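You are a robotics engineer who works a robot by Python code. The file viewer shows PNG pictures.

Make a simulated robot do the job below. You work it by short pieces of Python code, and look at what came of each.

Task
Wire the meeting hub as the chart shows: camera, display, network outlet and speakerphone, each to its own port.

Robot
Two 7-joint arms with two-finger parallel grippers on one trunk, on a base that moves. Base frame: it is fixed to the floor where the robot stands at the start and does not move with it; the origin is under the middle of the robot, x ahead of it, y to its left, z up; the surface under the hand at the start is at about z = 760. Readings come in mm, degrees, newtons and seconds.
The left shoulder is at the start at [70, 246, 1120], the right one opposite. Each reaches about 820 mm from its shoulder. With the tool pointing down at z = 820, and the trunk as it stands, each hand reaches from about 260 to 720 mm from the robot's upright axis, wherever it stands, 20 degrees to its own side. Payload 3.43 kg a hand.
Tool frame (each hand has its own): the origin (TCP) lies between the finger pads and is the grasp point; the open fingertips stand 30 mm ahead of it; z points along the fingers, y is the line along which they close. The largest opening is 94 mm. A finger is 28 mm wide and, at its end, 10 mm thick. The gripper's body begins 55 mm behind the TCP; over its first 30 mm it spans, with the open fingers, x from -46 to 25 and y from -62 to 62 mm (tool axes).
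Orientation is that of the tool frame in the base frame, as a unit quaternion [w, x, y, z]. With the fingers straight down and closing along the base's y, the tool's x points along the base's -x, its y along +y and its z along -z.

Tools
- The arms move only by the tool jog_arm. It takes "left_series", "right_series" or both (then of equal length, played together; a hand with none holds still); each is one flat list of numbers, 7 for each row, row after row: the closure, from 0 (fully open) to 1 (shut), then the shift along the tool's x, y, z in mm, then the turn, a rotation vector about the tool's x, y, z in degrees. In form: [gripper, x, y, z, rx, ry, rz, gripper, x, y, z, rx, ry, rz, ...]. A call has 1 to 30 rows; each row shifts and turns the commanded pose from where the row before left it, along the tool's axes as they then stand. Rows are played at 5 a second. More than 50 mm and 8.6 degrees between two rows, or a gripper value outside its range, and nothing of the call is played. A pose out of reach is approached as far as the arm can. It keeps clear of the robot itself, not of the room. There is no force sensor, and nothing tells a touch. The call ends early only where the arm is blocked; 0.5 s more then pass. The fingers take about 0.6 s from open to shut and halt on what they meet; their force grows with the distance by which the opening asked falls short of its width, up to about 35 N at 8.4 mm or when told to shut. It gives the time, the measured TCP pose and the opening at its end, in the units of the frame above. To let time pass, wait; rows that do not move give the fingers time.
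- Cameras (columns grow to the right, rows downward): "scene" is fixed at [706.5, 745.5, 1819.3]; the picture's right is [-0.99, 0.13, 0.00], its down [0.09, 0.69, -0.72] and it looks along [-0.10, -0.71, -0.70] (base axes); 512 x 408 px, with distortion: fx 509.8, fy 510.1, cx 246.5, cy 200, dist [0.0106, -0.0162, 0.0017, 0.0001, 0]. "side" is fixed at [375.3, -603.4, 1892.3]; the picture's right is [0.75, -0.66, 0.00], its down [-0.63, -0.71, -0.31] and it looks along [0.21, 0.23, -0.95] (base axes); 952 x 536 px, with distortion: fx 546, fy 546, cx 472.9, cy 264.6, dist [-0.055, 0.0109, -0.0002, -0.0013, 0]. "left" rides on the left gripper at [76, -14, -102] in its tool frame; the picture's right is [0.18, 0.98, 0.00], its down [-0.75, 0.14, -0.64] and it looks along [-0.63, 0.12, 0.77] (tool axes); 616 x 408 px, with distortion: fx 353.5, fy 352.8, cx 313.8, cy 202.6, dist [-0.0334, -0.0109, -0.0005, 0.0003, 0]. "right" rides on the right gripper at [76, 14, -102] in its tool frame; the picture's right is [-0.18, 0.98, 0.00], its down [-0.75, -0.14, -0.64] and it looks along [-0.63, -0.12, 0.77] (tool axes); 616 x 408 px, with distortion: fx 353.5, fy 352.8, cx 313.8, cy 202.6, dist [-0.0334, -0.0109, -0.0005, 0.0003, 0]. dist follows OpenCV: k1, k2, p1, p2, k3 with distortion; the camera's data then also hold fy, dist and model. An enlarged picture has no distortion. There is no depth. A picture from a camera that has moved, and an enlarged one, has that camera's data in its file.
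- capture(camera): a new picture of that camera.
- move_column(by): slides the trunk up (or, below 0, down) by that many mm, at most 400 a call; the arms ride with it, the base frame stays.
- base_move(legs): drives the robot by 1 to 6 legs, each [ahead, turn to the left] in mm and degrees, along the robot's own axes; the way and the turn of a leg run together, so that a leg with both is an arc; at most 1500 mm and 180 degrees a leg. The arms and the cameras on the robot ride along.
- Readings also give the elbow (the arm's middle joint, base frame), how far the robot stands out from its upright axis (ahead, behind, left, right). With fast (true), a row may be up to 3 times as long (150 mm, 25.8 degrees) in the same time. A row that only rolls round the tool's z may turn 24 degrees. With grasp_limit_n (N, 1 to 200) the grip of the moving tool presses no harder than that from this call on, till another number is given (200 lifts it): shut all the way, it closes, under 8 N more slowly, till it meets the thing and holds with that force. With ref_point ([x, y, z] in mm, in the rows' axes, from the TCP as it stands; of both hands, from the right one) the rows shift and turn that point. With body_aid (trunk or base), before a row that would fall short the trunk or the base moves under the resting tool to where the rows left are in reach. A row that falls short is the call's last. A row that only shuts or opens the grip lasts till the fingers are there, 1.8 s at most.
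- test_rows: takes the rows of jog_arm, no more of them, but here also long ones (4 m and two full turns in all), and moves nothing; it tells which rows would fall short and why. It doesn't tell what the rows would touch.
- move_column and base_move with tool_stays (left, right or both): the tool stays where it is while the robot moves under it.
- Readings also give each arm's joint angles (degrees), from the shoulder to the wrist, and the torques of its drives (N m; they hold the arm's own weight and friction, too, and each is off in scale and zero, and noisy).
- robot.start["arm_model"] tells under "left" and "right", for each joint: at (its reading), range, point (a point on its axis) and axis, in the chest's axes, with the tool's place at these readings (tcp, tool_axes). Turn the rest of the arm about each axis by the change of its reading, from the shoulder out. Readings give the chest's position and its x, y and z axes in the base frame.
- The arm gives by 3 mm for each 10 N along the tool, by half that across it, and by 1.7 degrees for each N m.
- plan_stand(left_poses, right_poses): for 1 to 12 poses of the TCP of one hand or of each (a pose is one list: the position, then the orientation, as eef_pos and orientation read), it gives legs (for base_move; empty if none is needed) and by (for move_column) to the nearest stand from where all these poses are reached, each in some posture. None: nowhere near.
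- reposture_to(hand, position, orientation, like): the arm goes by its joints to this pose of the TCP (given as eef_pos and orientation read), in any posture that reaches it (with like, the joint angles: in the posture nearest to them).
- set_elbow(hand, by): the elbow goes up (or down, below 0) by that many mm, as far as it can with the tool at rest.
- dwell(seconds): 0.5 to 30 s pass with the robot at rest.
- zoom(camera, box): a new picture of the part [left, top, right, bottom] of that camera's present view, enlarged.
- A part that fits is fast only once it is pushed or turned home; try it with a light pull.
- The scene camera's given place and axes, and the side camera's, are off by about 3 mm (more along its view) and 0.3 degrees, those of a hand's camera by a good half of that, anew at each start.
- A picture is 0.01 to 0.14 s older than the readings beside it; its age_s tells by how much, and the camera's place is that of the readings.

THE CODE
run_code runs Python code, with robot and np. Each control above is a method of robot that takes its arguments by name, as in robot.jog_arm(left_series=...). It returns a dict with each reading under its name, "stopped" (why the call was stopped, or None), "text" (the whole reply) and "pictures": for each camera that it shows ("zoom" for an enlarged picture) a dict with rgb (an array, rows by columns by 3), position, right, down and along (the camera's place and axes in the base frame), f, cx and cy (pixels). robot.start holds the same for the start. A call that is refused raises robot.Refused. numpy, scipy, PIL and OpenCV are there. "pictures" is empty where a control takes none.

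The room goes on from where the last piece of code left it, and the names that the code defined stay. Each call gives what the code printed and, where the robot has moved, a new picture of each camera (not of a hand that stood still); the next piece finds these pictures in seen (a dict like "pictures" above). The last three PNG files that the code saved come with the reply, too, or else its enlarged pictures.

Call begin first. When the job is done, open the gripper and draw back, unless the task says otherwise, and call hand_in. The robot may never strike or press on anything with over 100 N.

Request:
begin()

```text
The code runs in /workdir/runs/start0.
t: 0.0
left_eef_pos: [583.4, 69.0, 1100.1]
left_orientation: [-0.001, 0.0, 1.0, 0.001]
left_width: 94.0
left_joint angles: [140.2, -7.3, 22.2, 61.2, 19.8, -95.1, 52.0]
left_joint torques: [16.24, 3.94, 2.02, -7.31, -0.1, -0.12, 0.08]
left_elbow: [272.3, 198.1, 1321.2]
right_eef_pos: [374.6, -443.7, 1062.2]
right_orientation: [0.0, 0.001, 1.0, 0.0]
right_width: 93.7
right_joint angles: [169.6, -3.0, -36.7, 115.1, 29.0, -69.0, -22.2]
right_joint torques: [9.47, -3.68, -0.26, -6.18, 0.01, -0.01, 0.21]
right_elbow: [147.1, -247.5, 1399.7]
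trunk travel left (down, up): [-700.0, 140.0]
robot x, y, heading: [1.6, -1.2, -0.2]
stands out: [643.0, 272.0, 309.0, 505.0]
chest position: [0.1, -0.7, 1120.2]
chest axes: [[1.0, 0.0, -0.0001], [0.0, 1.0, 0.0001], [0.0001, -0.0001, 1.0]]
at 0 s; pictures: scene, right, left, side
```

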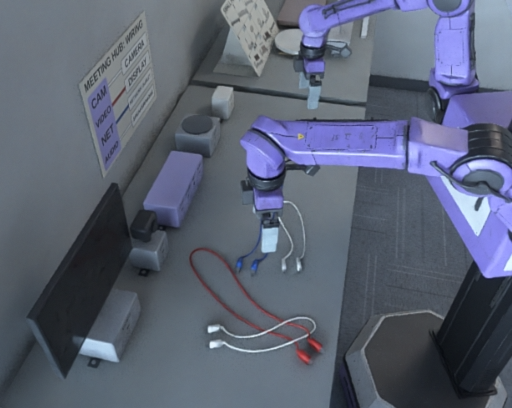

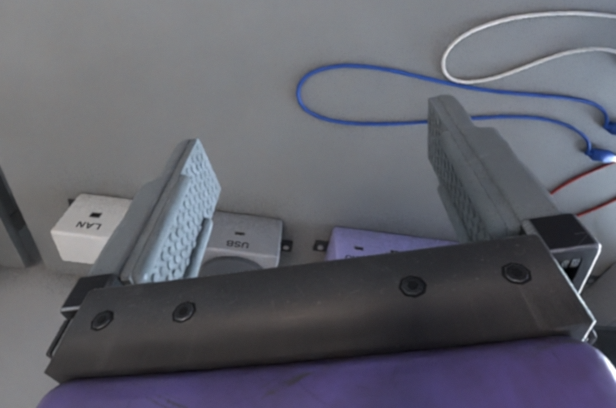

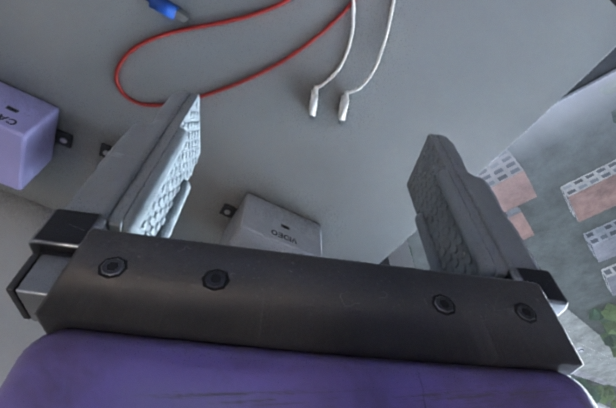

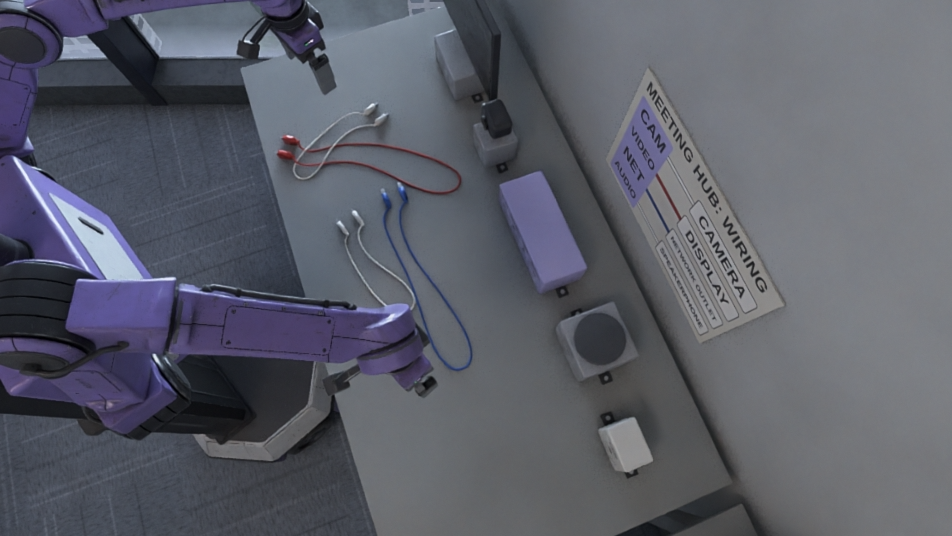

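```python
import numpy as np, cv2, time
from PIL import Image
print(robot.start.keys())
print(robot.start["arm_model"])
for k,v in robot.start['pictures'].items():
    print(k,{a:b for a,b in v.items() if a!='rgb'})
z1=robot.zoom(camera='side',box=[590,50,800,350])
z2=robot.zoom(camera='side',box=[260,80,480,260])
z3=robot.zoom(camera='scene',box=[60,0,180,190])
print(z1.keys(), {a:b for a,b in z1['pictures']['zoom'].items() if a!='rgb'}, z1['pictures']['zoom']['rgb'].shape)
```

```text
dict_keys(['stopped', 'text', 't', 'left_eef_pos', 'left_orientation', 'left_width', 'left_joint angles', 'left_joint torques', 'left_elbow', 'right_eef_pos', 'right_orientation', 'right_width', 'right_joint angles', 'right_joint torques', 'right_elbow', 'trunk travel left (down, up)', 'robot x, y, heading', 'stands out', 'chest position', 'chest axes', 'pictures', 'arm_model'])
{'left': {'at': [140.22, -7.31, 22.17, 61.16, 19.84, -95.09, 51.99], 'range': [[-66.0, 170.0], [-23.0, 147.0], [-147.0, 147.0], [2.0, 144.0], [-164.0, 164.0], [-164.0, 164.0], [-172.0, 172.0]], 'point': [[69.8, 177.2, 0.1], [69.8, 246.4, 0.1], [125.0, 235.4, 66.3], [273.8, 198.5, 202.1], [377.1, 158.9, 211.3], [582.4, 70.3, 169.6], [582.4, 70.3, 114.6]], 'axis': [[0.0, -1.0, 0.0001], [-0.7686, 0.0001, 0.6397], [-0.6345, 0.1272, -0.7624], [0.3654, 0.9185, -0.1509], [-0.9027, 0.3893, 0.1835], [-0.6824, -0.5332, 0.5001], [-0.0002, 0.0001, 1.0]], 'slides': [False, False, False, False, False, False, False], 'tcp': [582.5, 70.3, -20.4], 'tool_axes': [[-1.0, 0.0, -0.0002], [0.0, 1.0, -0.0001], [0.0002, -0.0001, -1.0]]}, 'right': {'at': [169.6, -3.02, -36.67, 115.06, 29.03, -68.97, -22.21], 'range': [[-66.0, 170.0], [-23.0, 147.0], [-147.0, 147.0], [2.0, 144.0], [-164.0, 164.0], [-164.0, 164.0], [-172.0, 172.0]], 'point':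 [[69.8, -176.9, 0.1], [69.8, -246.2, 0.1], [85.5, -241.6, 85.4], [145.6, -248.5, 281.1], [229.3, -314.8, 250.5], [375.6, -442.8, 132.5], [375.6, -442.8, 77.5]], 'axis': [[0.0, -1.0, 0.0001], [0.9836, 0.0, -0.1804], [0.1801, 0.0529, 0.9822], [0.5798, 0.8009, -0.1494], [0.6435, -0.5627, -0.519], [-0.3271, -0.8019, -0.5], [0.0003, -0.0003, -1.0]], 'slides': [False, False, False, False, False, False, False], 'tcp': [375.7, -442.9, -57.5], 'tool_axes': [[-1.0, -0.0002, -0.0003], [-0.0002, 1.0, -0.0003], [0.0003, -0.0003, -1.0]]}}
scene {'position': array([ 706.5,  745.5, 1819.3]), 'right': array([-0.991 ,  0.1336,  0.    ]), 'down': array([ 0.0929,  0.6891, -0.7187]), 'along': array([-0.096 , -0.7122, -0.6954]), 'f': 509.8, 'cx': 246.5, 'cy': 200.0, 'fy': 510.1, 'dist': array([ 0.0106, -0.0162,  0.0017,  0.0001,  0.    ]), 'model': 'radial', 'age_s': 0.129}
right {'position': array([ 299.6, -429.3, 1165.4]), 'right': array([1.844e-01, 9.828e-01, 2.000e-04]), 'down': array([ 0.7543, -0.1416,  0.641 ]), 'along': array([ 0.63  , -0.118 , -0.7675]), 'f': 353.5, 'cx': 313.8, 'cy': 202.6, 'fy': 352.8, 'dist': array([-0.0334, -0.0109, -0.0005,  0.0003,  0.    ]), 'model': 'radial', 'age_s': 0.13}
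left {'position': array([ 505.8,   57.4, 1203.1]), 'right': array([-0.1847,  0.9828,  0.0013]), 'down': array([0.7544, 0.1409, 0.6411]), 'along': array([ 0.6299,  0.1195, -0.7674]), 'f': 353.5, 'cx': 313.8, 'cy': 202.6, 'fy': 352.8, 'dist': array([-0.0334, -0.0109, -0.0005,  0.0003,  0.    ]), 'model': 'radial', 'age_s': 0.114}
side {'position': array([ 375.3, -603.4, 1892.3]), 'right': array([ 0.7476, -0.6642,  0.    ]), 'down': array([-0.6308, -0.71  , -0.3131]), 'along': array([ 0.208 ,  0.2341, -0.9497]), 'f': 546.0, 'cx': 472.9, 'cy': 264.6, 'fy': 546.0, 'dist': array([-0.055 ,  0.0109, -0.0002, -0.0013,  0.    ]), 'model': 'radial', 'age_s': 0.113}
dict_keys(['stopped', 'text', '1.74 times; it has an f, cx and cy of its own', 'pictures']) {'position': array([ 375.3, -603.4, 1892.3]), 'right': array([ 0.7476, -0.6642,  0.    ]), 'down': array([-0.6308, -0.71  , -0.3131]), 'along': array([ 0.208 ,  0.2341, -0.9497]), 'f': 951.0, 'cx': 80.0, 'cy': 384.4, 'age_s': 0.113} (537, 952, 3)
at 0 s; pictures: 002_zoom.png, 003_zoom.png, 004_zoom.png
```

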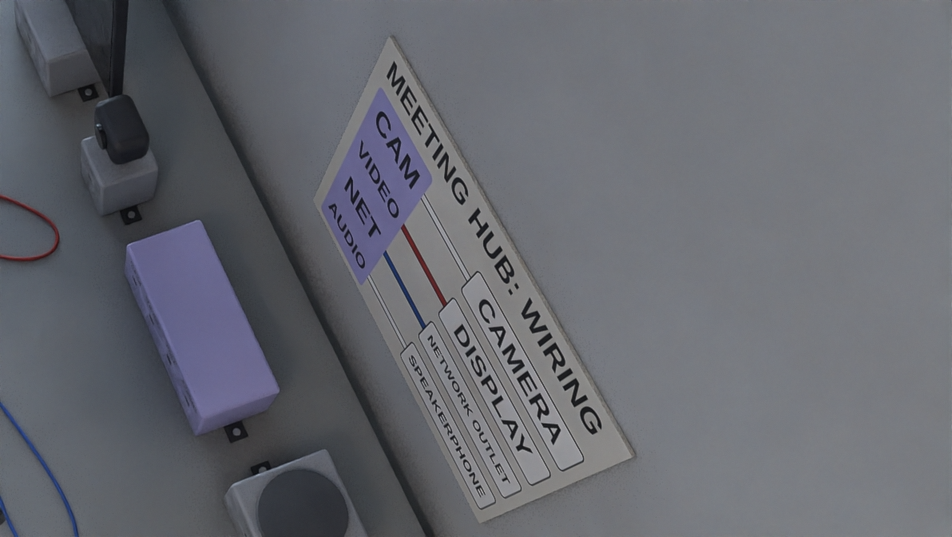

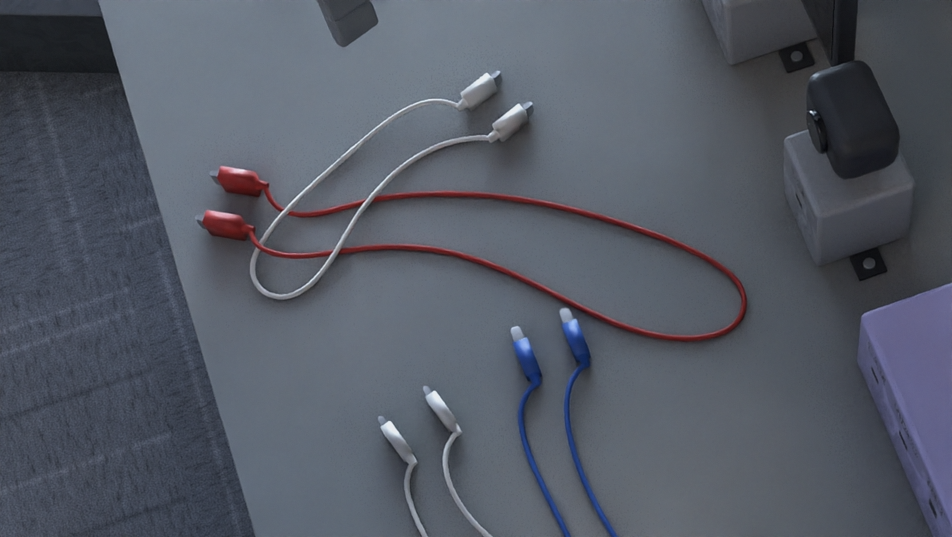

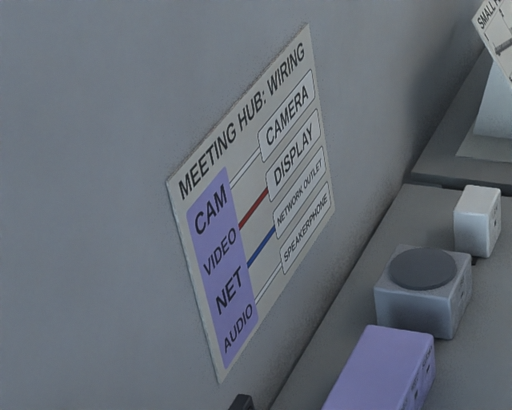

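```python
from scipy.spatial.transform import Rotation as Rot
np.set_printoptions(precision=1,suppress=True,linewidth=160)
def camR(c): return np.array([c['right'],c['down'],c['along']]).T
def K(c): return np.array([[c['f'],0,c['cx']],[0,c.get('fy',c['f']),c['cy']],[0,0,1.]])
def ray(c,uv):
    d=c.get('dist',None)
    p=cv2.undistortPoints(np.array([[uv]],float),K(c),None if d is None else np.array(d,float))[0,0]
    v=camR(c)@np.array([p[0],p[1],1.]); return np.array(c['position'],float),v/np.linalg.norm(v)
def onz(c,uv,z=760):
    o,v=ray(c,uv); return o+v*(z-o[2])/v[2]
def onplane(c,uv,p0,n):
    o,v=ray(c,uv); return o+v*np.dot(np.array(p0)-o,n)/np.dot(v,n)
def proj(c,P):
    P=np.atleast_2d(np.array(P,float)); q=(P-c['position'])@np.linalg.inv(camR(c)).T
    d=c.get('dist',None)
    uv,_=cv2.projectPoints(q,np.zeros(3),np.zeros(3),K(c),np.zeros(5) if d is None else np.array(d,float))
    return uv[:,0,:]
def tri(*obs):
    A=np.zeros((3,3));b=np.zeros(3);rs=[]
    for c,uv in obs:
        o,v=ray(c,uv);M=np.eye(3)-np.outer(v,v);A+=M;b+=M@o;rs.append((o,M))
    p=np.linalg.solve(A,b)
    return p,[float(round(np.linalg.norm(M@(p-o)),1)) for o,M in rs]
S0=robot.start['pictures']
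sd=S0['side'];sc=S0['scene']
for n,a,b in [('white A1',(371,108),(215,344)),('white A2',(381,119),(214,329)),('red1',(290,140),(303,357)),('red2',(285,154),(315,345)),('blue1',(385,198),(255,266)),('blue2',(402,191),(240,264)),('wB1',(342,228),(299,265)),('wB2',(357,217),(284,265))]:
    print(n,tri((sd,a),(sc,b)), onz(sd,a,768))
for n,a in [('hub top',(500,184)),('hub top',(541,171)),('hub top',(587,269)),('hub top',(541,292))]:
    print(n,onz(sd,a,830))
for n,a in [('tab',(477,97)),('tab',(503,167)),('tab',(562,291)),('tab',(576,312)),('tab',(605,377)),('tab',(607,418)),('tab',(631,473)),('corner',(242,69)),('edge',(376,535)),('back',(732,483)),('back',(500,50))]:
    print(n,onz(sd,a,760))
```

```text
white A1 (array([698.5, 131.2, 772.5]), [2.2, 2.2]) [702.  133.8 768. ]
white A2 (array([697.4,  91.5, 771.7]), [2.3, 2.3]) [700.8  93.4 768. ]
red1 (array([504. , 190. , 771.9]), [0.0, 0.0]) [504.4 192.7 768. ]
red2 (array([472.2, 165.6, 774.5]), [1.1, 1.1]) [473.8 169.8 768. ]
blue1 (array([575.2, -78.1, 774.3]), [2.0, 2.0]) [578.3 -75.5 768. ]
blue2 (array([613.9, -90.1, 774.5]), [2.9, 2.9]) [618.1 -87.6 768. ]
wB1 (array([459.5, -69.4, 769.7]), [1.3, 1.3]) [460.9 -69.  768. ]
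wB2 (array([499.7, -72.2, 773.1]), [2.0, 2.0]) [502.2 -70.2 768. ]
hub top [ 773.2 -243.6  830. ]
hub top [ 861.4 -279.6  830. ]
hub top [ 776.5 -504.   830. ]
hub top [ 672.  -476.4  830. ]
tab [917.3  -8.7 760. ]
tab [ 834.4 -192.2  760. ]
tab [ 727.  -496.5  760. ]
tab [ 716.9 -549.6  760. ]
tab [ 664.8 -686.9  760. ]
tab [ 609.3 -747.   760. ]
tab [ 569.4 -852.6  760. ]
corner [533.4 449.4 760. ]
edge [ 126.4 -606.9  760. ]
back [  704.2 -1001.4   760. ]
back [1055.    57.8  760. ]
at 0 s; pictures: none, as the robot has not moved
```

```python
z1=robot.zoom(camera='left',box=[280,70,380,136])
z2=robot.zoom(camera='left',box=[215,180,335,260])
z3=robot.zoom(camera='right',box=[320,200,470,280])
```

```text
at 0 s; pictures: 005_zoom.png, 006_zoom.png, 007_zoom.png
```

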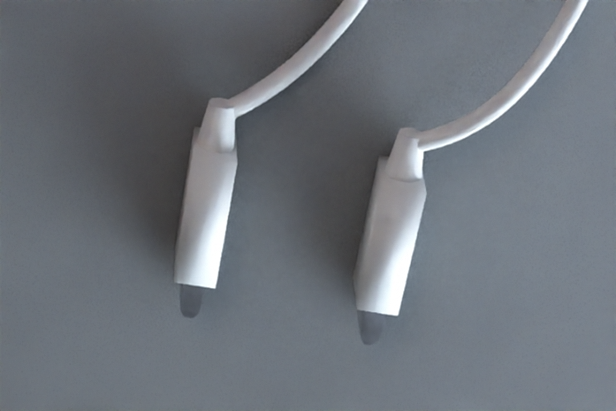

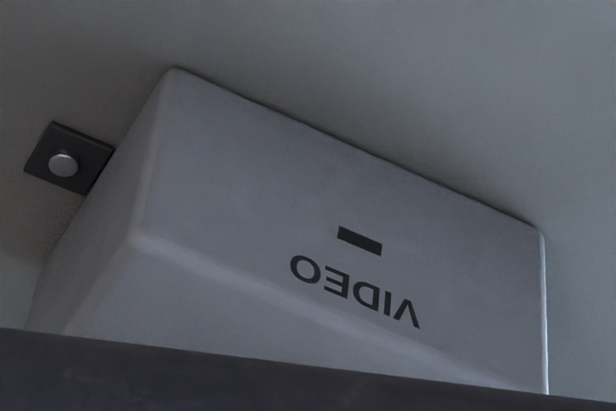

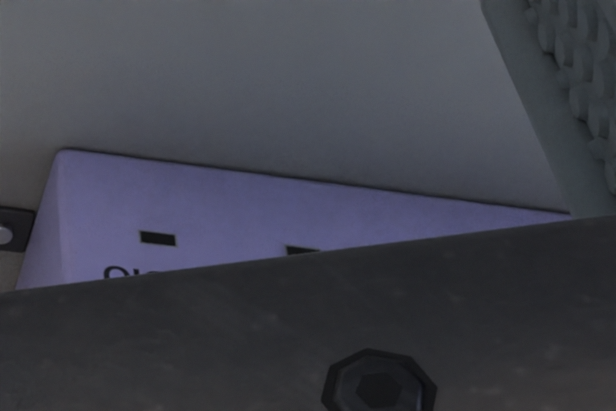

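```python
ST=dict(robot.start); GR={'left':0.0,'right':0.0}
PSI=-21.0
def upd(r):
    for k,v in r.items():
        if k not in('pictures','text'): ST[k]=v
    return r
def q2R(q): return Rot.from_quat([q[1],q[2],q[3],q[0]]).as_matrix()
def R2q(R):
    q=Rot.from_matrix(R).as_quat(); return [float(q[3]),float(q[0]),float(q[1]),float(q[2])]
def pose(h): return np.array(ST[h+'_eef_pos'],float),q2R(ST[h+'_orientation'])
R0=np.diag([-1.,1,-1])
def Rz(a): return Rot.from_euler('z',a,degrees=True).as_matrix()
def Ry(a): return Rot.from_euler('y',a,degrees=True).as_matrix()
def Rx(a): return Rot.from_euler('x',a,degrees=True).as_matrix()
def ori(head,tilt=0,roll=0):   # heading in the table frame
    return Rz(PSI+head)@Rx(roll)@Ry(-tilt)@R0
def T2B(p): return Rz(PSI)@np.array(p,float)
def B2T(p): return Rz(-PSI)@np.array(p,float)
def htr(R):
    M=Rz(-PSI)@R@R0.T
    a=Rot.from_matrix(M).as_euler('ZXY',degrees=True); return np.array([a[0],-a[2],a[1]])
def mkrows(p0,Ra,wps,g,step=40,ang=7.5):
    rows=[]
    for p1,Rb in wps:
        p1=np.array(p1,float)
        rv=Rot.from_matrix(Ra.T@Rb).as_rotvec()
        n=max(1,int(np.ceil(np.linalg.norm(p1-p0)/step)),int(np.ceil(np.degrees(np.linalg.norm(rv))/ang)))
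        Rc=Ra.copy(); dR=Rot.from_rotvec(rv/n).as_matrix()
        for i in range(n):
            rows.append([g,*(Rc.T@((p1-p0)/n)),*np.degrees(rv/n)]); Rc=Rc@dR
        p0,Ra=p1,Rb
    return rows
def flat(rows): return [float(x) for r in rows for x in r]
def play(h,rows,**kw):
    r=None
    for i in range(0,len(rows),30):
        r=upd(robot.jog_arm(**{h+'_series':flat(rows[i:i+30])},**kw))
        if r['stopped']: print('STOPPED',r['stopped']); break
    return r
def show(h):
    p,R=pose(h); print(h,'T',B2T(p),'htr',htr(R),'w',ST[h+'_width'],'q',np.array(ST[h+'_joint angles']),'elb',B2T(ST[h+'_elbow']))
def go(h,*wps,g=None,step=40,ang=7.5,quiet=False,**kw):
    # wps: (table pos, R)
    if g is not None: GR[h]=g
    p0,Ra=pose(h)
    r=play(h,mkrows(p0,Ra,[(T2B(p),R) for p,R in wps],GR[h],step,ang),**kw)
    if not quiet: show(h)
    return r
def test(h,*wps):
    p0,Ra=pose(h)
    rows=mkrows(p0,Ra,[(T2B(p),R) for p,R in wps],GR[h],step=400,ang=60)
    r=robot.test_rows(**{h+'_series':flat(rows)}); print(r['text']); return r
show('left');show('right')
test('left',([220,400,1000],ori(0)))
r=go('left',([220,400,1000],ori(0)))
print(r['text'])
```

```text
left T [ 519.9  273.5 1100.1] htr [21.  -0.1  0.1] w 94.0 q [140.2  -7.3  22.2  61.2  19.8 -95.1  52. ] elb [ 183.2  282.5 1321.2]
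right T [ 508.7 -280.  1062.2] htr [20.9 -0.   0. ] w 93.7 q [169.6  -3.  -36.7 115.1  29.  -69.  -22.2] elb [ 226.  -178.3 1399.7]
every row is in reach
left T [219.  400.4 998.1] htr [ 0.   0.2 -0.1] w 94.0 q [ 170.8   80.7   21.6  136.4  -38.5 -111.5   64.5] elb [ -89.6  534.9 1170.5]
t: 2.8
left_eef_pos: [347.9, 295.3, 998.1]
left_orientation: [0.002, 0.182, 0.983, -0.001]
left_width: 94.0
left_joint angles: [170.8, 80.7, 21.6, 136.4, -38.5, -111.5, 64.5]
left_joint torques: [7.06, -9.01, 8.37, -2.3, -0.03, -0.13, 0.08]
left_elbow: [108.0, 531.5, 1170.5]
right_eef_pos: [374.5, -443.4, 1062.3]
right_orientation: [0.0, 0.001, 1.0, 0.0]
right_width: 93.7
right_joint angles: [169.6, -3.0, -36.7, 114.9, 29.1, -69.2, -22.1]
right_joint torques: [9.72, -4.19, -0.23, -6.01, 0.02, 0.02, 0.22]
right_elbow: [146.9, -249.4, 1399.2]
left joints allow a turn about the tool's z of: [240.0, -100.0]
trunk travel left (down, up): [-700.0, 140.0]
robot x, y, heading: [1.6, -1.2, -0.2]
stands out: [430.0, 272.0, 603.0, 505.0]
chest position: [-0.5, 0.2, 1118.2]
chest axes: [[1.0, -0.0001, 0.0001], [0.0001, 1.0, -0.0004], [-0.0001, 0.0004, 1.0]]
at 3 s; pictures: scene, left, side
```

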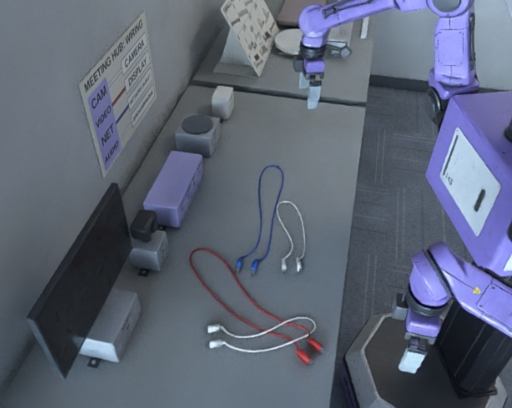

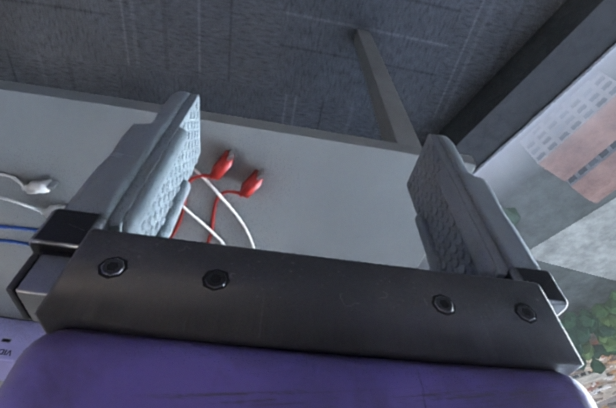

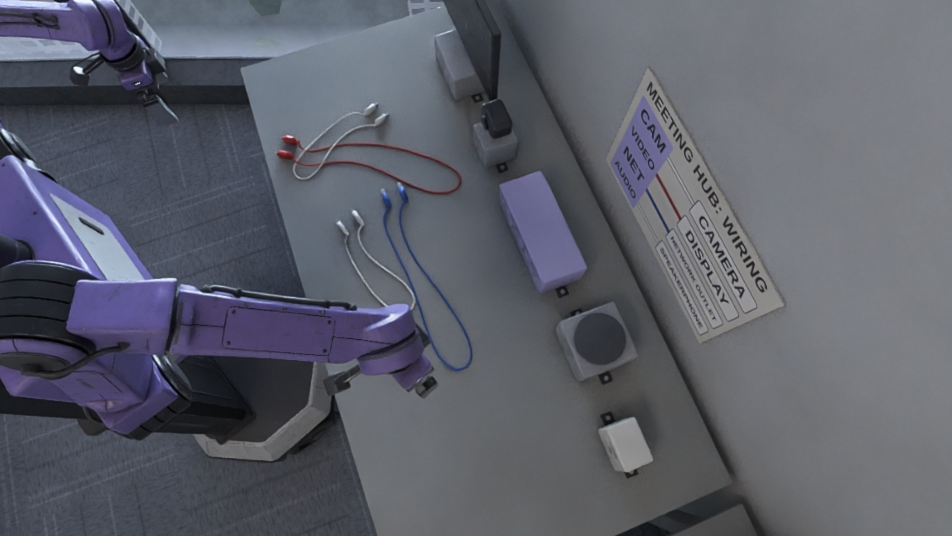

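```python
sd=seen['side'];sc=seen['scene'];lf=seen['left']
for uv in [(30,104),(130,104),(240,103)]: print('floor edge',onz(sd,uv,0),B2T(onz(sd,uv,0)))
for uv in [(445,135),(590,0)]: print('floor edge L',onz(lf,uv,0),B2T(onz(lf,uv,0)))
print('leg',B2T(onz(lf,(360,32),0)))
for uv in [(0,88),(220,120),(410,150)]: print('edge',B2T(onz(lf,uv,760)))
for z in (200,300):
  for uv in [(436,345),(462,392),(345,357),(375,317)]: print('col',z,onz(sc,uv,z))
im=sc['rgb'].copy()
for P in [(0,0,1120),(100,0,1120),(100,0,1000),(100,0,900),(0,0,760),(100,0,760),(0,0,300),(100,0,300)]:
    u=proj(sc,P)[0]; cv2.circle(im,(int(u[0]),int(u[1])),3,(255,255,0),-1); print(P,u,proj(sd,P)[0])
im2=sd['rgb'].copy()
for P in [(0,0,1120),(100,0,1120),(100,0,1000),(100,0,900),(0,0,760),(100,0,760),(0,0,300),(100,0,300)]:
    u=proj(sd,P)[0]; cv2.circle(im2,(int(u[0]),int(u[1])),3,(255,255,0),-1)
Image.fromarray(im).resize((1024,816)).save('a.png');Image.fromarray(im2).save('b.png')
```

```text
floor edge [-128.1 1628.5    0. ] [-703.2 1474.4    0. ]
floor edge [ 193.4 1330.7    0. ] [-296.4 1311.6    0. ]
floor edge [ 539.5 1019.2   -0. ] [ 138.5 1144.9   -0. ]
floor edge L [957.6 655.6   0. ] [659.  955.2   0. ]
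floor edge L [ 582.8 1047.6    0. ] [ 168.6 1186.8    0. ]
leg [387.7 570.2   0. ]
edge [331.9  95.7 760. ]
edge [329.  321.7 760. ]
edge [326.6 532.1 760. ]
col 200 [-80.9 -96.7 200. ]
col 200 [-97.2  77.9 200. ]
col 200 [249.4 -94.2 200. ]
col 200 [  96.2 -235.6  200. ]
col 300 [-32.3 -44.7 300. ]
col 300 [-47.5 119.2 300. ]
col 300 [277.7 -42.3 300. ]
col 300 [ 133.9 -175.   300. ]
(0, 0, 1120) [529.2 164.1] [ 20.5 297.8]
(100, 0, 1120) [484.6 168.1] [ 77.5 256.1]
(100, 0, 1000) [467.5 208.4] [124.  278.7]
(100, 0, 900) [455.  237.8] [155.3 293.9]
(0, 0, 760) [476.3 269.8] [151.7 341.3]
(100, 0, 760) [439.7 273.8] [190.8 311. ]
(0, 0, 300) [432.  358.5] [239.2 369.8]
(100, 0, 300) [402.3 362.3] [267.  347.3]
at 3 s; pictures: a.png, b.png
```

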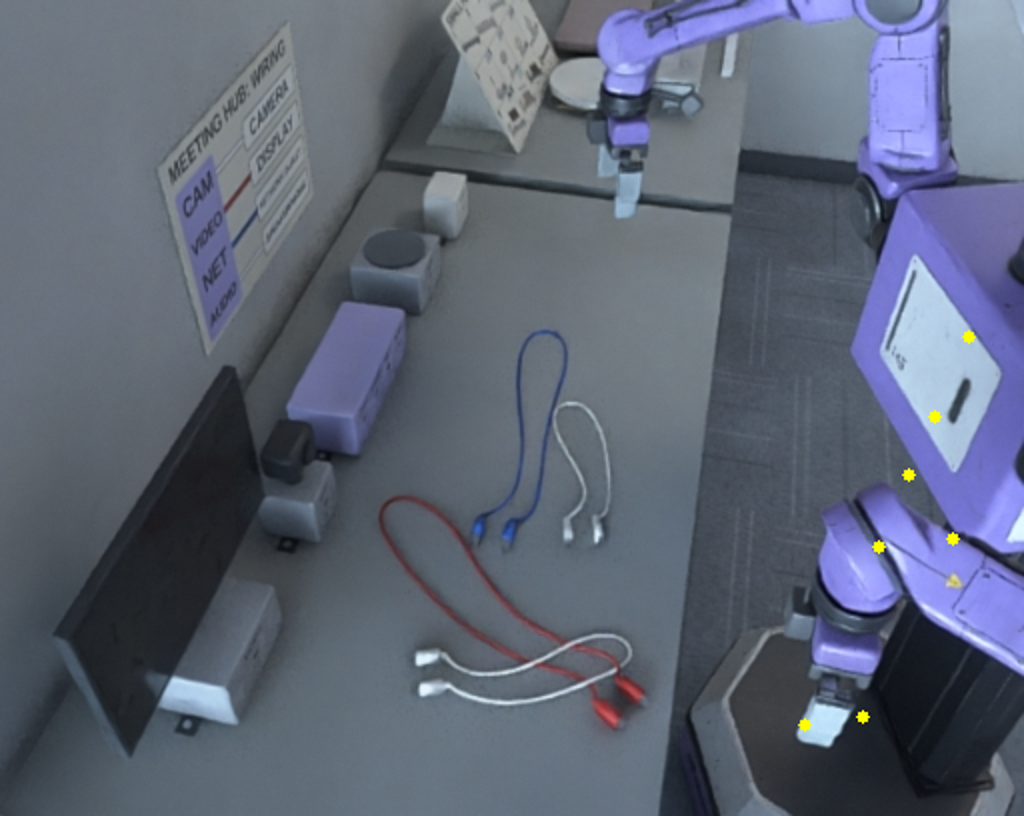

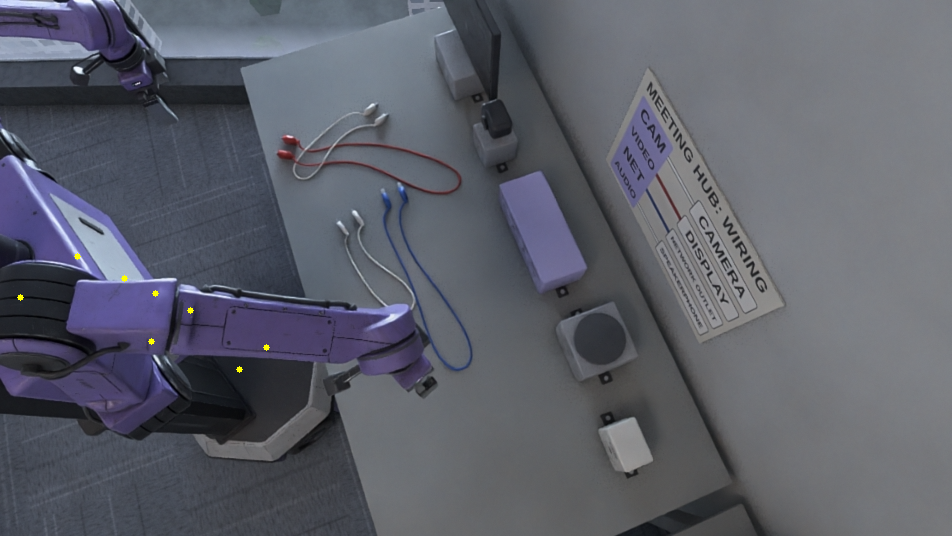

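```python
r=upd(robot.base_move(legs=[[0,-20.8],[160,0]])); print(r['text'])
show('left');show('right')
```

```text
t: 5.5
left_eef_pos: [577.8, 96.1, 999.4]
left_orientation: [0.002, 0.358, 0.934, 0.0]
left_width: 94.0
left_joint angles: [170.5, 80.2, 21.7, 136.3, -38.4, -111.2, 64.1]
left_joint torques: [7.65, -8.15, 7.25, -1.56, -0.22, -0.18, 0.11]
left_elbow: [434.6, 399.6, 1172.7]
right_eef_pos: [341.9, -603.7, 1062.6]
right_orientation: [0.0, 0.181, 0.984, -0.001]
right_width: 93.7
right_joint angles: [169.7, -3.0, -36.7, 115.0, 29.0, -69.2, -22.1]
right_joint torques: [9.41, -3.93, -0.1, -5.97, 0.02, 0.07, 0.18]
right_elbow: [195.6, -341.5, 1401.6]
trunk travel left (down, up): [-699.0, 141.0]
robot x, y, heading: [153.2, -61.5, -20.8]
stands out: [427.0, 272.0, 603.0, 505.0]
chest position: [148.4, -55.4, 1118.5]
chest axes: [[0.9351, -0.3544, 0.0026], [0.3544, 0.9351, -0.0001], [-0.0024, 0.001, 1.0]]
left T [505.  296.8 999.4] htr [-20.9   0.2   0.1] w 94.0 q [ 170.5   80.2   21.7  136.3  -38.4 -111.2   64.1] elb [ 262.5  528.8 1172.7]
right T [ 535.5 -441.1 1062.6] htr [ 0.2  0.  -0.1] w 93.7 q [169.7  -3.  -36.7 115.   29.  -69.2 -22.1] elb [ 305.  -248.7 1401.6]
at 6 s; pictures: scene, right, left, side
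```

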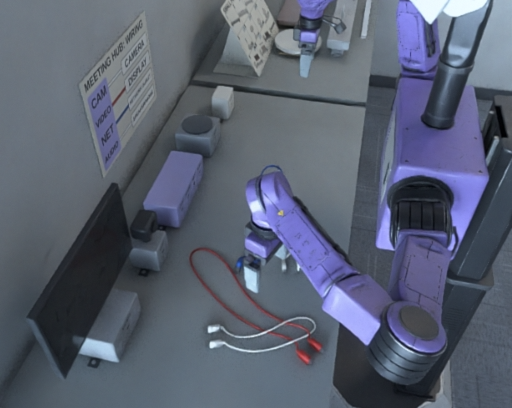

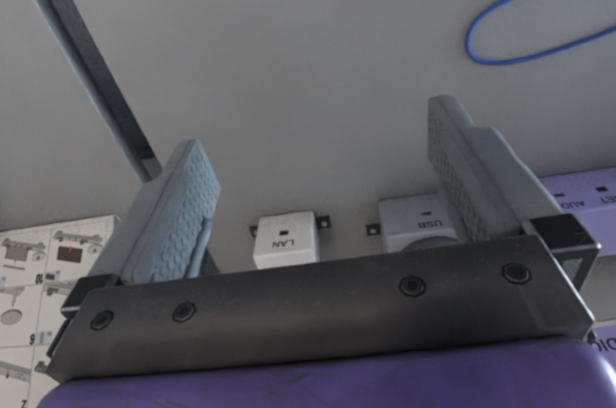

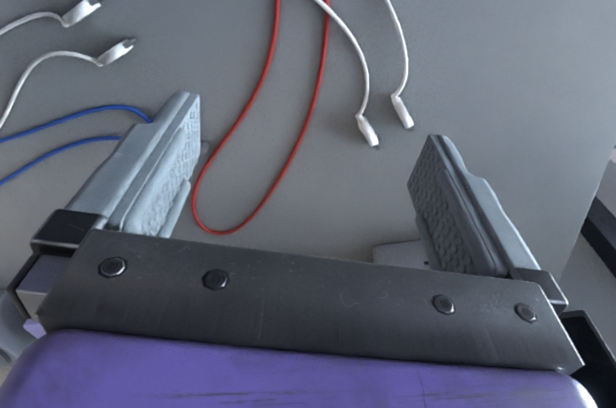

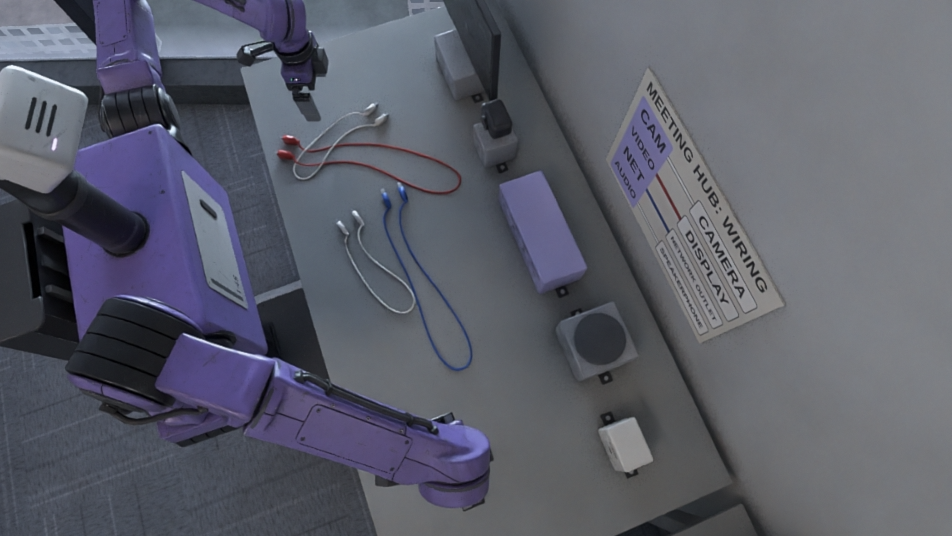

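```python
def toT(c):
    c=dict(c)
    for k in('position','right','down','along'): c[k]=B2T(c[k])
    U,_,Vt=np.linalg.svd(camR(c)); M=U@Vt
    c['right'],c['down'],c['along']=M[:,0],M[:,1],M[:,2]
    return c
def cap(n): 
    r=robot.capture(camera=n); return toT(r['pictures'][n])
def zm(n,box):
    r=robot.zoom(camera=n,box=[int(round(b)) for b in box]); return toT(r['pictures']['zoom'])
SZ={'left':(616,408),'right':(616,408),'side':(952,536),'scene':(512,408)}
def zat(n,P,k=4,c=None):
    c=c or cap(n); u,v=proj(c,P)[0]; W,H=SZ[n]; w,h=W/k/2,H/k/2
    u=np.clip(u,w,W-w);v=np.clip(v,h,H-h)
    return zm(n,[u-w,v-h,u+w,v+h])
def save(name,*ims,horiz=True):
    ims=[i['rgb'] if isinstance(i,dict) else i for i in ims]
    if horiz:
        H=max(i.shape[0] for i in ims); ims=[np.pad(i,((0,H-i.shape[0]),(0,4),(0,0))) for i in ims]; o=np.hstack(ims)
    else:
        W=max(i.shape[1] for i in ims); ims=[np.pad(i,((0,4),(0,W-i.shape[1]),(0,0))) for i in ims]; o=np.vstack(ims)
    Image.fromarray(o).save(name)
test('left',([620,150,930],ori(0,30)),([660,0,860],ori(0,30)))
test('right',([660,-440,860],ori(0,30)))
go('left',([620,150,930],ori(0,30)),([660,0,860],ori(0,30)))
go('right',([660,-440,860],ori(0,30)))
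```

```text
every row is in reach
every row is in reach
left T [662.3   0.2 859.2] htr [ 0.3 29.5  0.2] w 94.0 q [115.    7.   50.8 104.7 -90.3 -62.7 121.9] elb [ 499.9  260.2 1224.2]
right T [ 658.3 -440.3  857.8] htr [ 0.2 29.7 -0.2] w 93.7 q [148.5  35.  -17.9 112.6  30.7  -0.8 -69.1] elb [ 377.8 -418.6 1302.8]
at 10 s; pictures: scene, right, left, side
```

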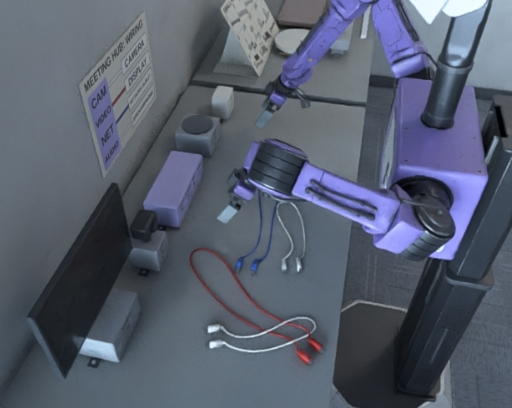

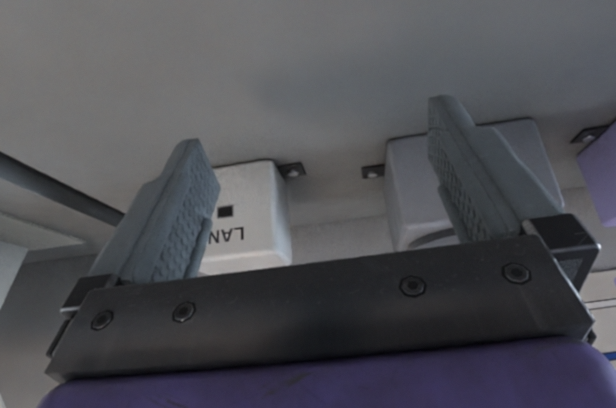

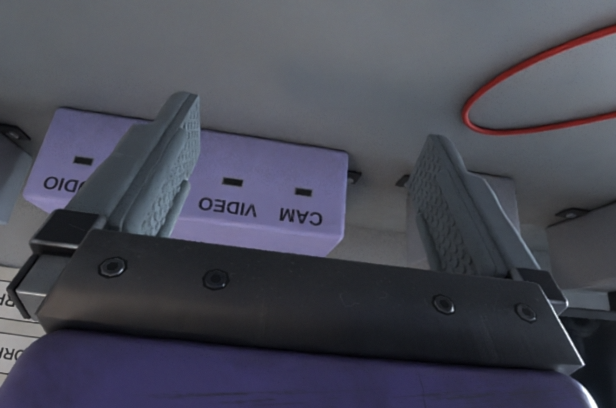

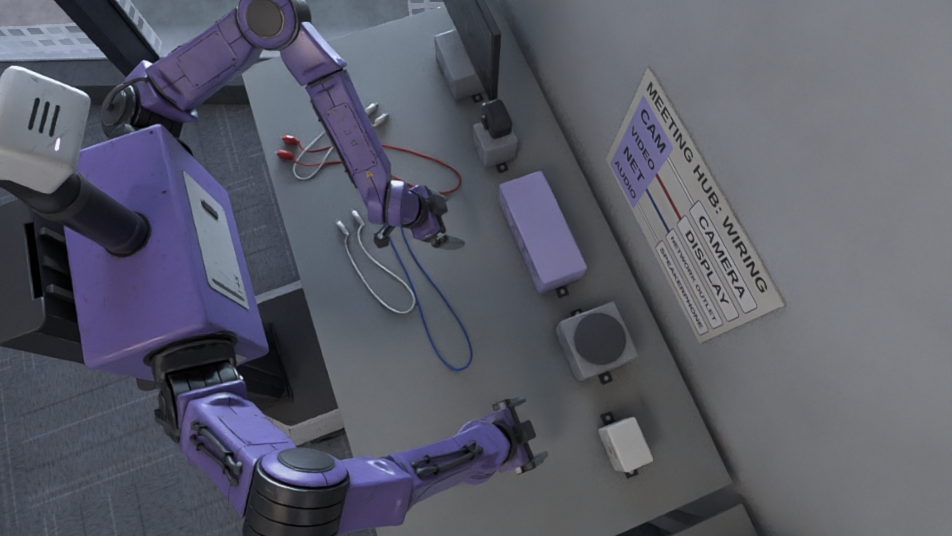

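```python
L1=cap('left');Rr1=cap('right')
a=zm('left',[215,155,325,228]); b=zm('left',[30,130,140,203]); c=zm('right',[180,175,290,248])
V={'L1':L1,'R1':Rr1,'L1a':a,'L1b':b,'R1c':c}
```

```text
at 10 s; pictures: 020_zoom.png, 021_zoom.png, 022_zoom.png
```

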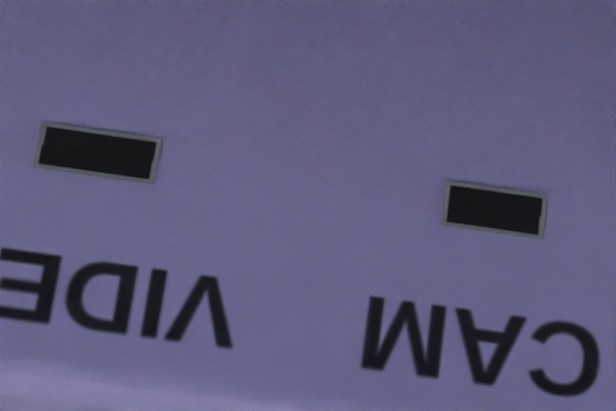

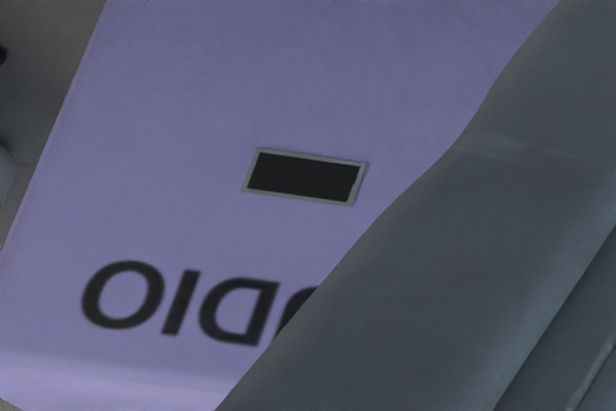

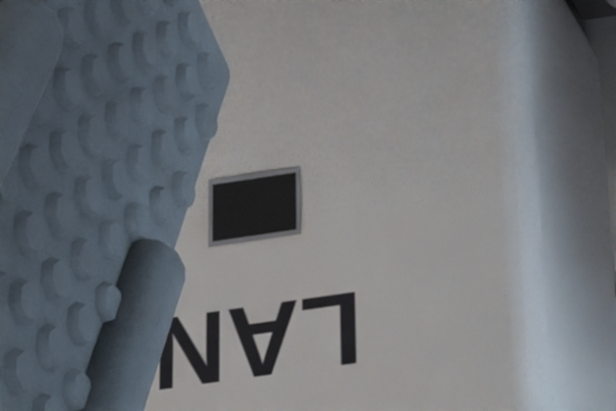

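```python
from scipy import ndimage as ndi
def findport(c,near=None,dbg=False):
    g=cv2.GaussianBlur(c['rgb'].astype(np.float32).mean(2),(0,0),1.2)
    lo=np.percentile(g,0.3); bg=np.median(g); m=g<lo+0.42*(bg-lo)
    lab,n=ndi.label(m); out=[]
    for i in range(1,n+1):
        mm=(lab==i).astype(np.uint8); A=mm.sum()
        if A<300 or A>60000: continue
        ys,xs=np.nonzero(mm)
        if xs.min()==0 or ys.min()==0 or xs.max()==g.shape[1]-1 or ys.max()==g.shape[0]-1: continue
        hull=cv2.convexHull(np.c_[xs,ys].astype(np.int32))
        if A/ (cv2.contourArea(hull)+1)<0.93: continue
        if (xs.max()-xs.min())<(ys.max()-ys.min())*0.9: continue
        out.append((np.array([xs.mean(),ys.mean()]),A,hull[:,0,:]))
    if near is not None: out.sort(key=lambda o:np.linalg.norm(o[0]-near))
    return out
for k in ['L1a','L1b','R1c']:
    for o in findport(V[k]): print(k,o[0],o[1],onplane(V[k],o[0],[810,0,0],[1,0,0]))
go('right',([670,-540,850],ori(0,30)))
go('left',([670,-80,850],ori(0,30)))
```

```text
L1a [ 97.1 152.5] 4225 [810.  -45.8 802.9]
L1a [493.9 209.5] 3432 [810.   11.6 802.7]
L1b [302.9 176.8] 3750 [ 810.  -160.7  803.4]
R1c [253.9 206.6] 4762 [ 810.  -535.5  805.8]
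right T [ 670.7 -539.2  850.2] htr [-0.1 30.3  0.2] w 93.7 q [144.2  42.5 -22.4  95.8  29.  -14.8 -67.5] elb [ 372.  -447.8 1270.2]
left T [669.5 -79.4 849. ] htr [-0.2 30.2  0. ] w 94.0 q [108.9  -5.5  54.7  89.9 -85.5 -65.9 120.6] elb [ 508.9  196.3 1195. ]
at 12 s; pictures: scene, right, left, side
```

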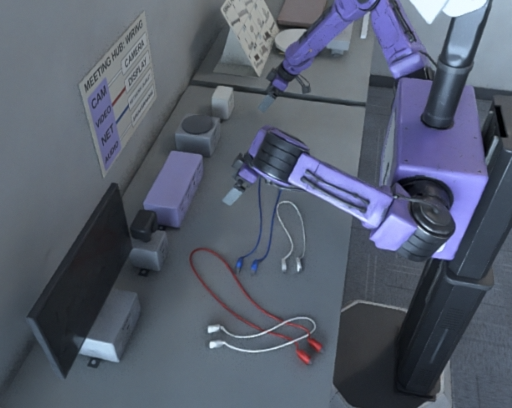

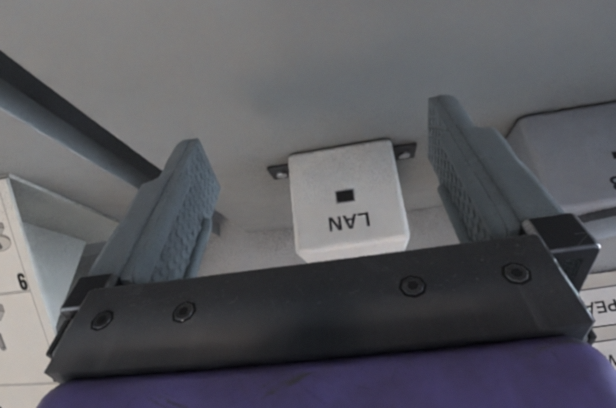

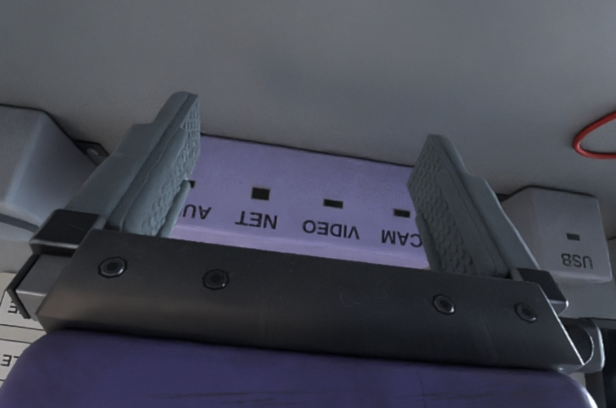

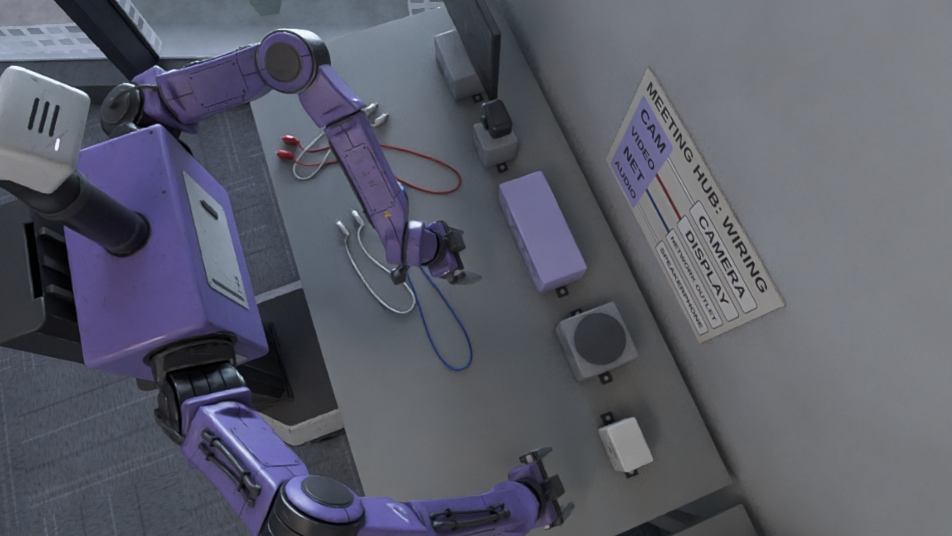

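```python
PORT={'hCAM':[810,11.6,803],'hVID':[810,-45.8,803],'hNET':[810,-103,803],'hAUD':[810,-160.7,803],'lan':[810,-535.5,805],'spk':[810,-345,803],'cam':[810,172,803],'dis':[810,365,803]}
PORT={k:np.array(v,float) for k,v in PORT.items()}
OBS=[]
def strip(c): return {k:v for k,v in c.items() if k!='rgb'}
for k,n,h in [('L1a','hVID','left'),('L1a','hCAM','left'),('L1b','hAUD','left'),('R1c','lan','right')]:
    o=findport(V[k],proj(V[k],PORT[n])[0])[0]; OBS.append((n,h,strip(V[k]),o[0],o[2]))
def free(h,uv):
    u,v=uv
    if not(15<u<600 and 15<v<235): return False
    polys={'left':[[(165,85),(212,85),(212,160),(180,250),(20,260),(40,200)],[(415,125),(455,125),(570,270),(420,280),(398,180)]],
           'right':[[(175,130),(210,130),(230,190),(205,290),(55,310),(130,180)],[(420,88),(465,88),(610,215),(610,250),(450,255),(418,160)]]}[h]
    return all(cv2.pointPolygonTest(np.array(p,np.int32),(float(u),float(v)),False)<0 for p in polys)
def survey(h,names=None,tol=130):
    c=cap(h); th=[]
    for n in names or PORT:
        uv=proj(c,PORT[n])[0]
        if np.dot(PORT[n]-c['position'],c['along'])<50 or not free(h,uv): continue
        z=zat(h,PORT[n],6,c); e=proj(z,PORT[n])[0]; f=findport(z,e)
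        if f and np.linalg.norm(f[0][0]-e)<tol:
            OBS.append((n,h,strip(z),f[0][0],f[0][2])); print(h,n,f[0][0],f[0][1],onplane(z,f[0][0],PORT[n],[1,0,0]))
            im=z['rgb'].copy(); cv2.polylines(im,[f[0][2].astype(np.int32)],True,(255,255,0),1); th.append(cv2.resize(im,(308,204)))
        else: print(h,n,'not found'); th.append(cv2.resize(z['rgb'],(308,204)))
    return th
def sheet(name,th,n=4):
    th=list(th)
    while len(th)%n: th.append(np.zeros_like(th[0]))
    Image.fromarray(np.vstack([np.hstack(th[i:i+n]) for i in range(0,len(th),n)])).save(name)
th=survey('left')+survey('right')
go('right',([670,-345,850],ori(0,30))); th+=survey('right')
go('left',([670,150,850],ori(0,30))); th+=survey('left')
go('left',([670,350,850],ori(0,30))); th+=survey('left')
sheet('a.png',th)
```

```text
left hCAM [308.6 213.7] 3787 [810.   11.9 803.8]
left hVID [310.4 210.2] 4761 [810.  -45.2 803.8]
left hNET [312.1 210.3] 7046 [ 810.  -102.4  803.9]
right lan [322.2 199.1] 7020 [ 810.  -533.5  804.7]
right spk not found
right T [ 669.1 -344.7  850.7] htr [ 0.1 29.9 -0.2] w 93.7 q [143.2  28.   -5.2 118.5  34.   11.7 -67.4] elb [ 410.2 -382.7 1303.6]
right hAUD [479.6 191.4] 4731 [ 810.  -153.1  801.7]
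right spk [390.4 186. ] 4306 [ 810.  -334.1  802.1]
left T [667.6 149.1 852.4] htr [ 0.  30.3  0.2] w 94.0 q [ 120.6   31.8   39.   118.8 -105.8  -54.8  113.3] elb [ 460.8  385.3 1227.7]
left hVID [153.3 191.1] 5315 [810.  -49.8 800.9]
left cam [272.9 185.7] 4019 [810.  167.1 800.9]
left T [669.7 352.1 848.6] htr [-0.  29.7 -0. ] w 94.0 q [ 137.9   63.8   16.   117.6 -105.6  -42.1   72.5] elb [ 337.8  503.6 1200.3]
left cam [227.9 195.7] 4538 [810.  162.5 802.9]
left dis not found
at 18 s; pictures: scene, right, left, side, a.png
```

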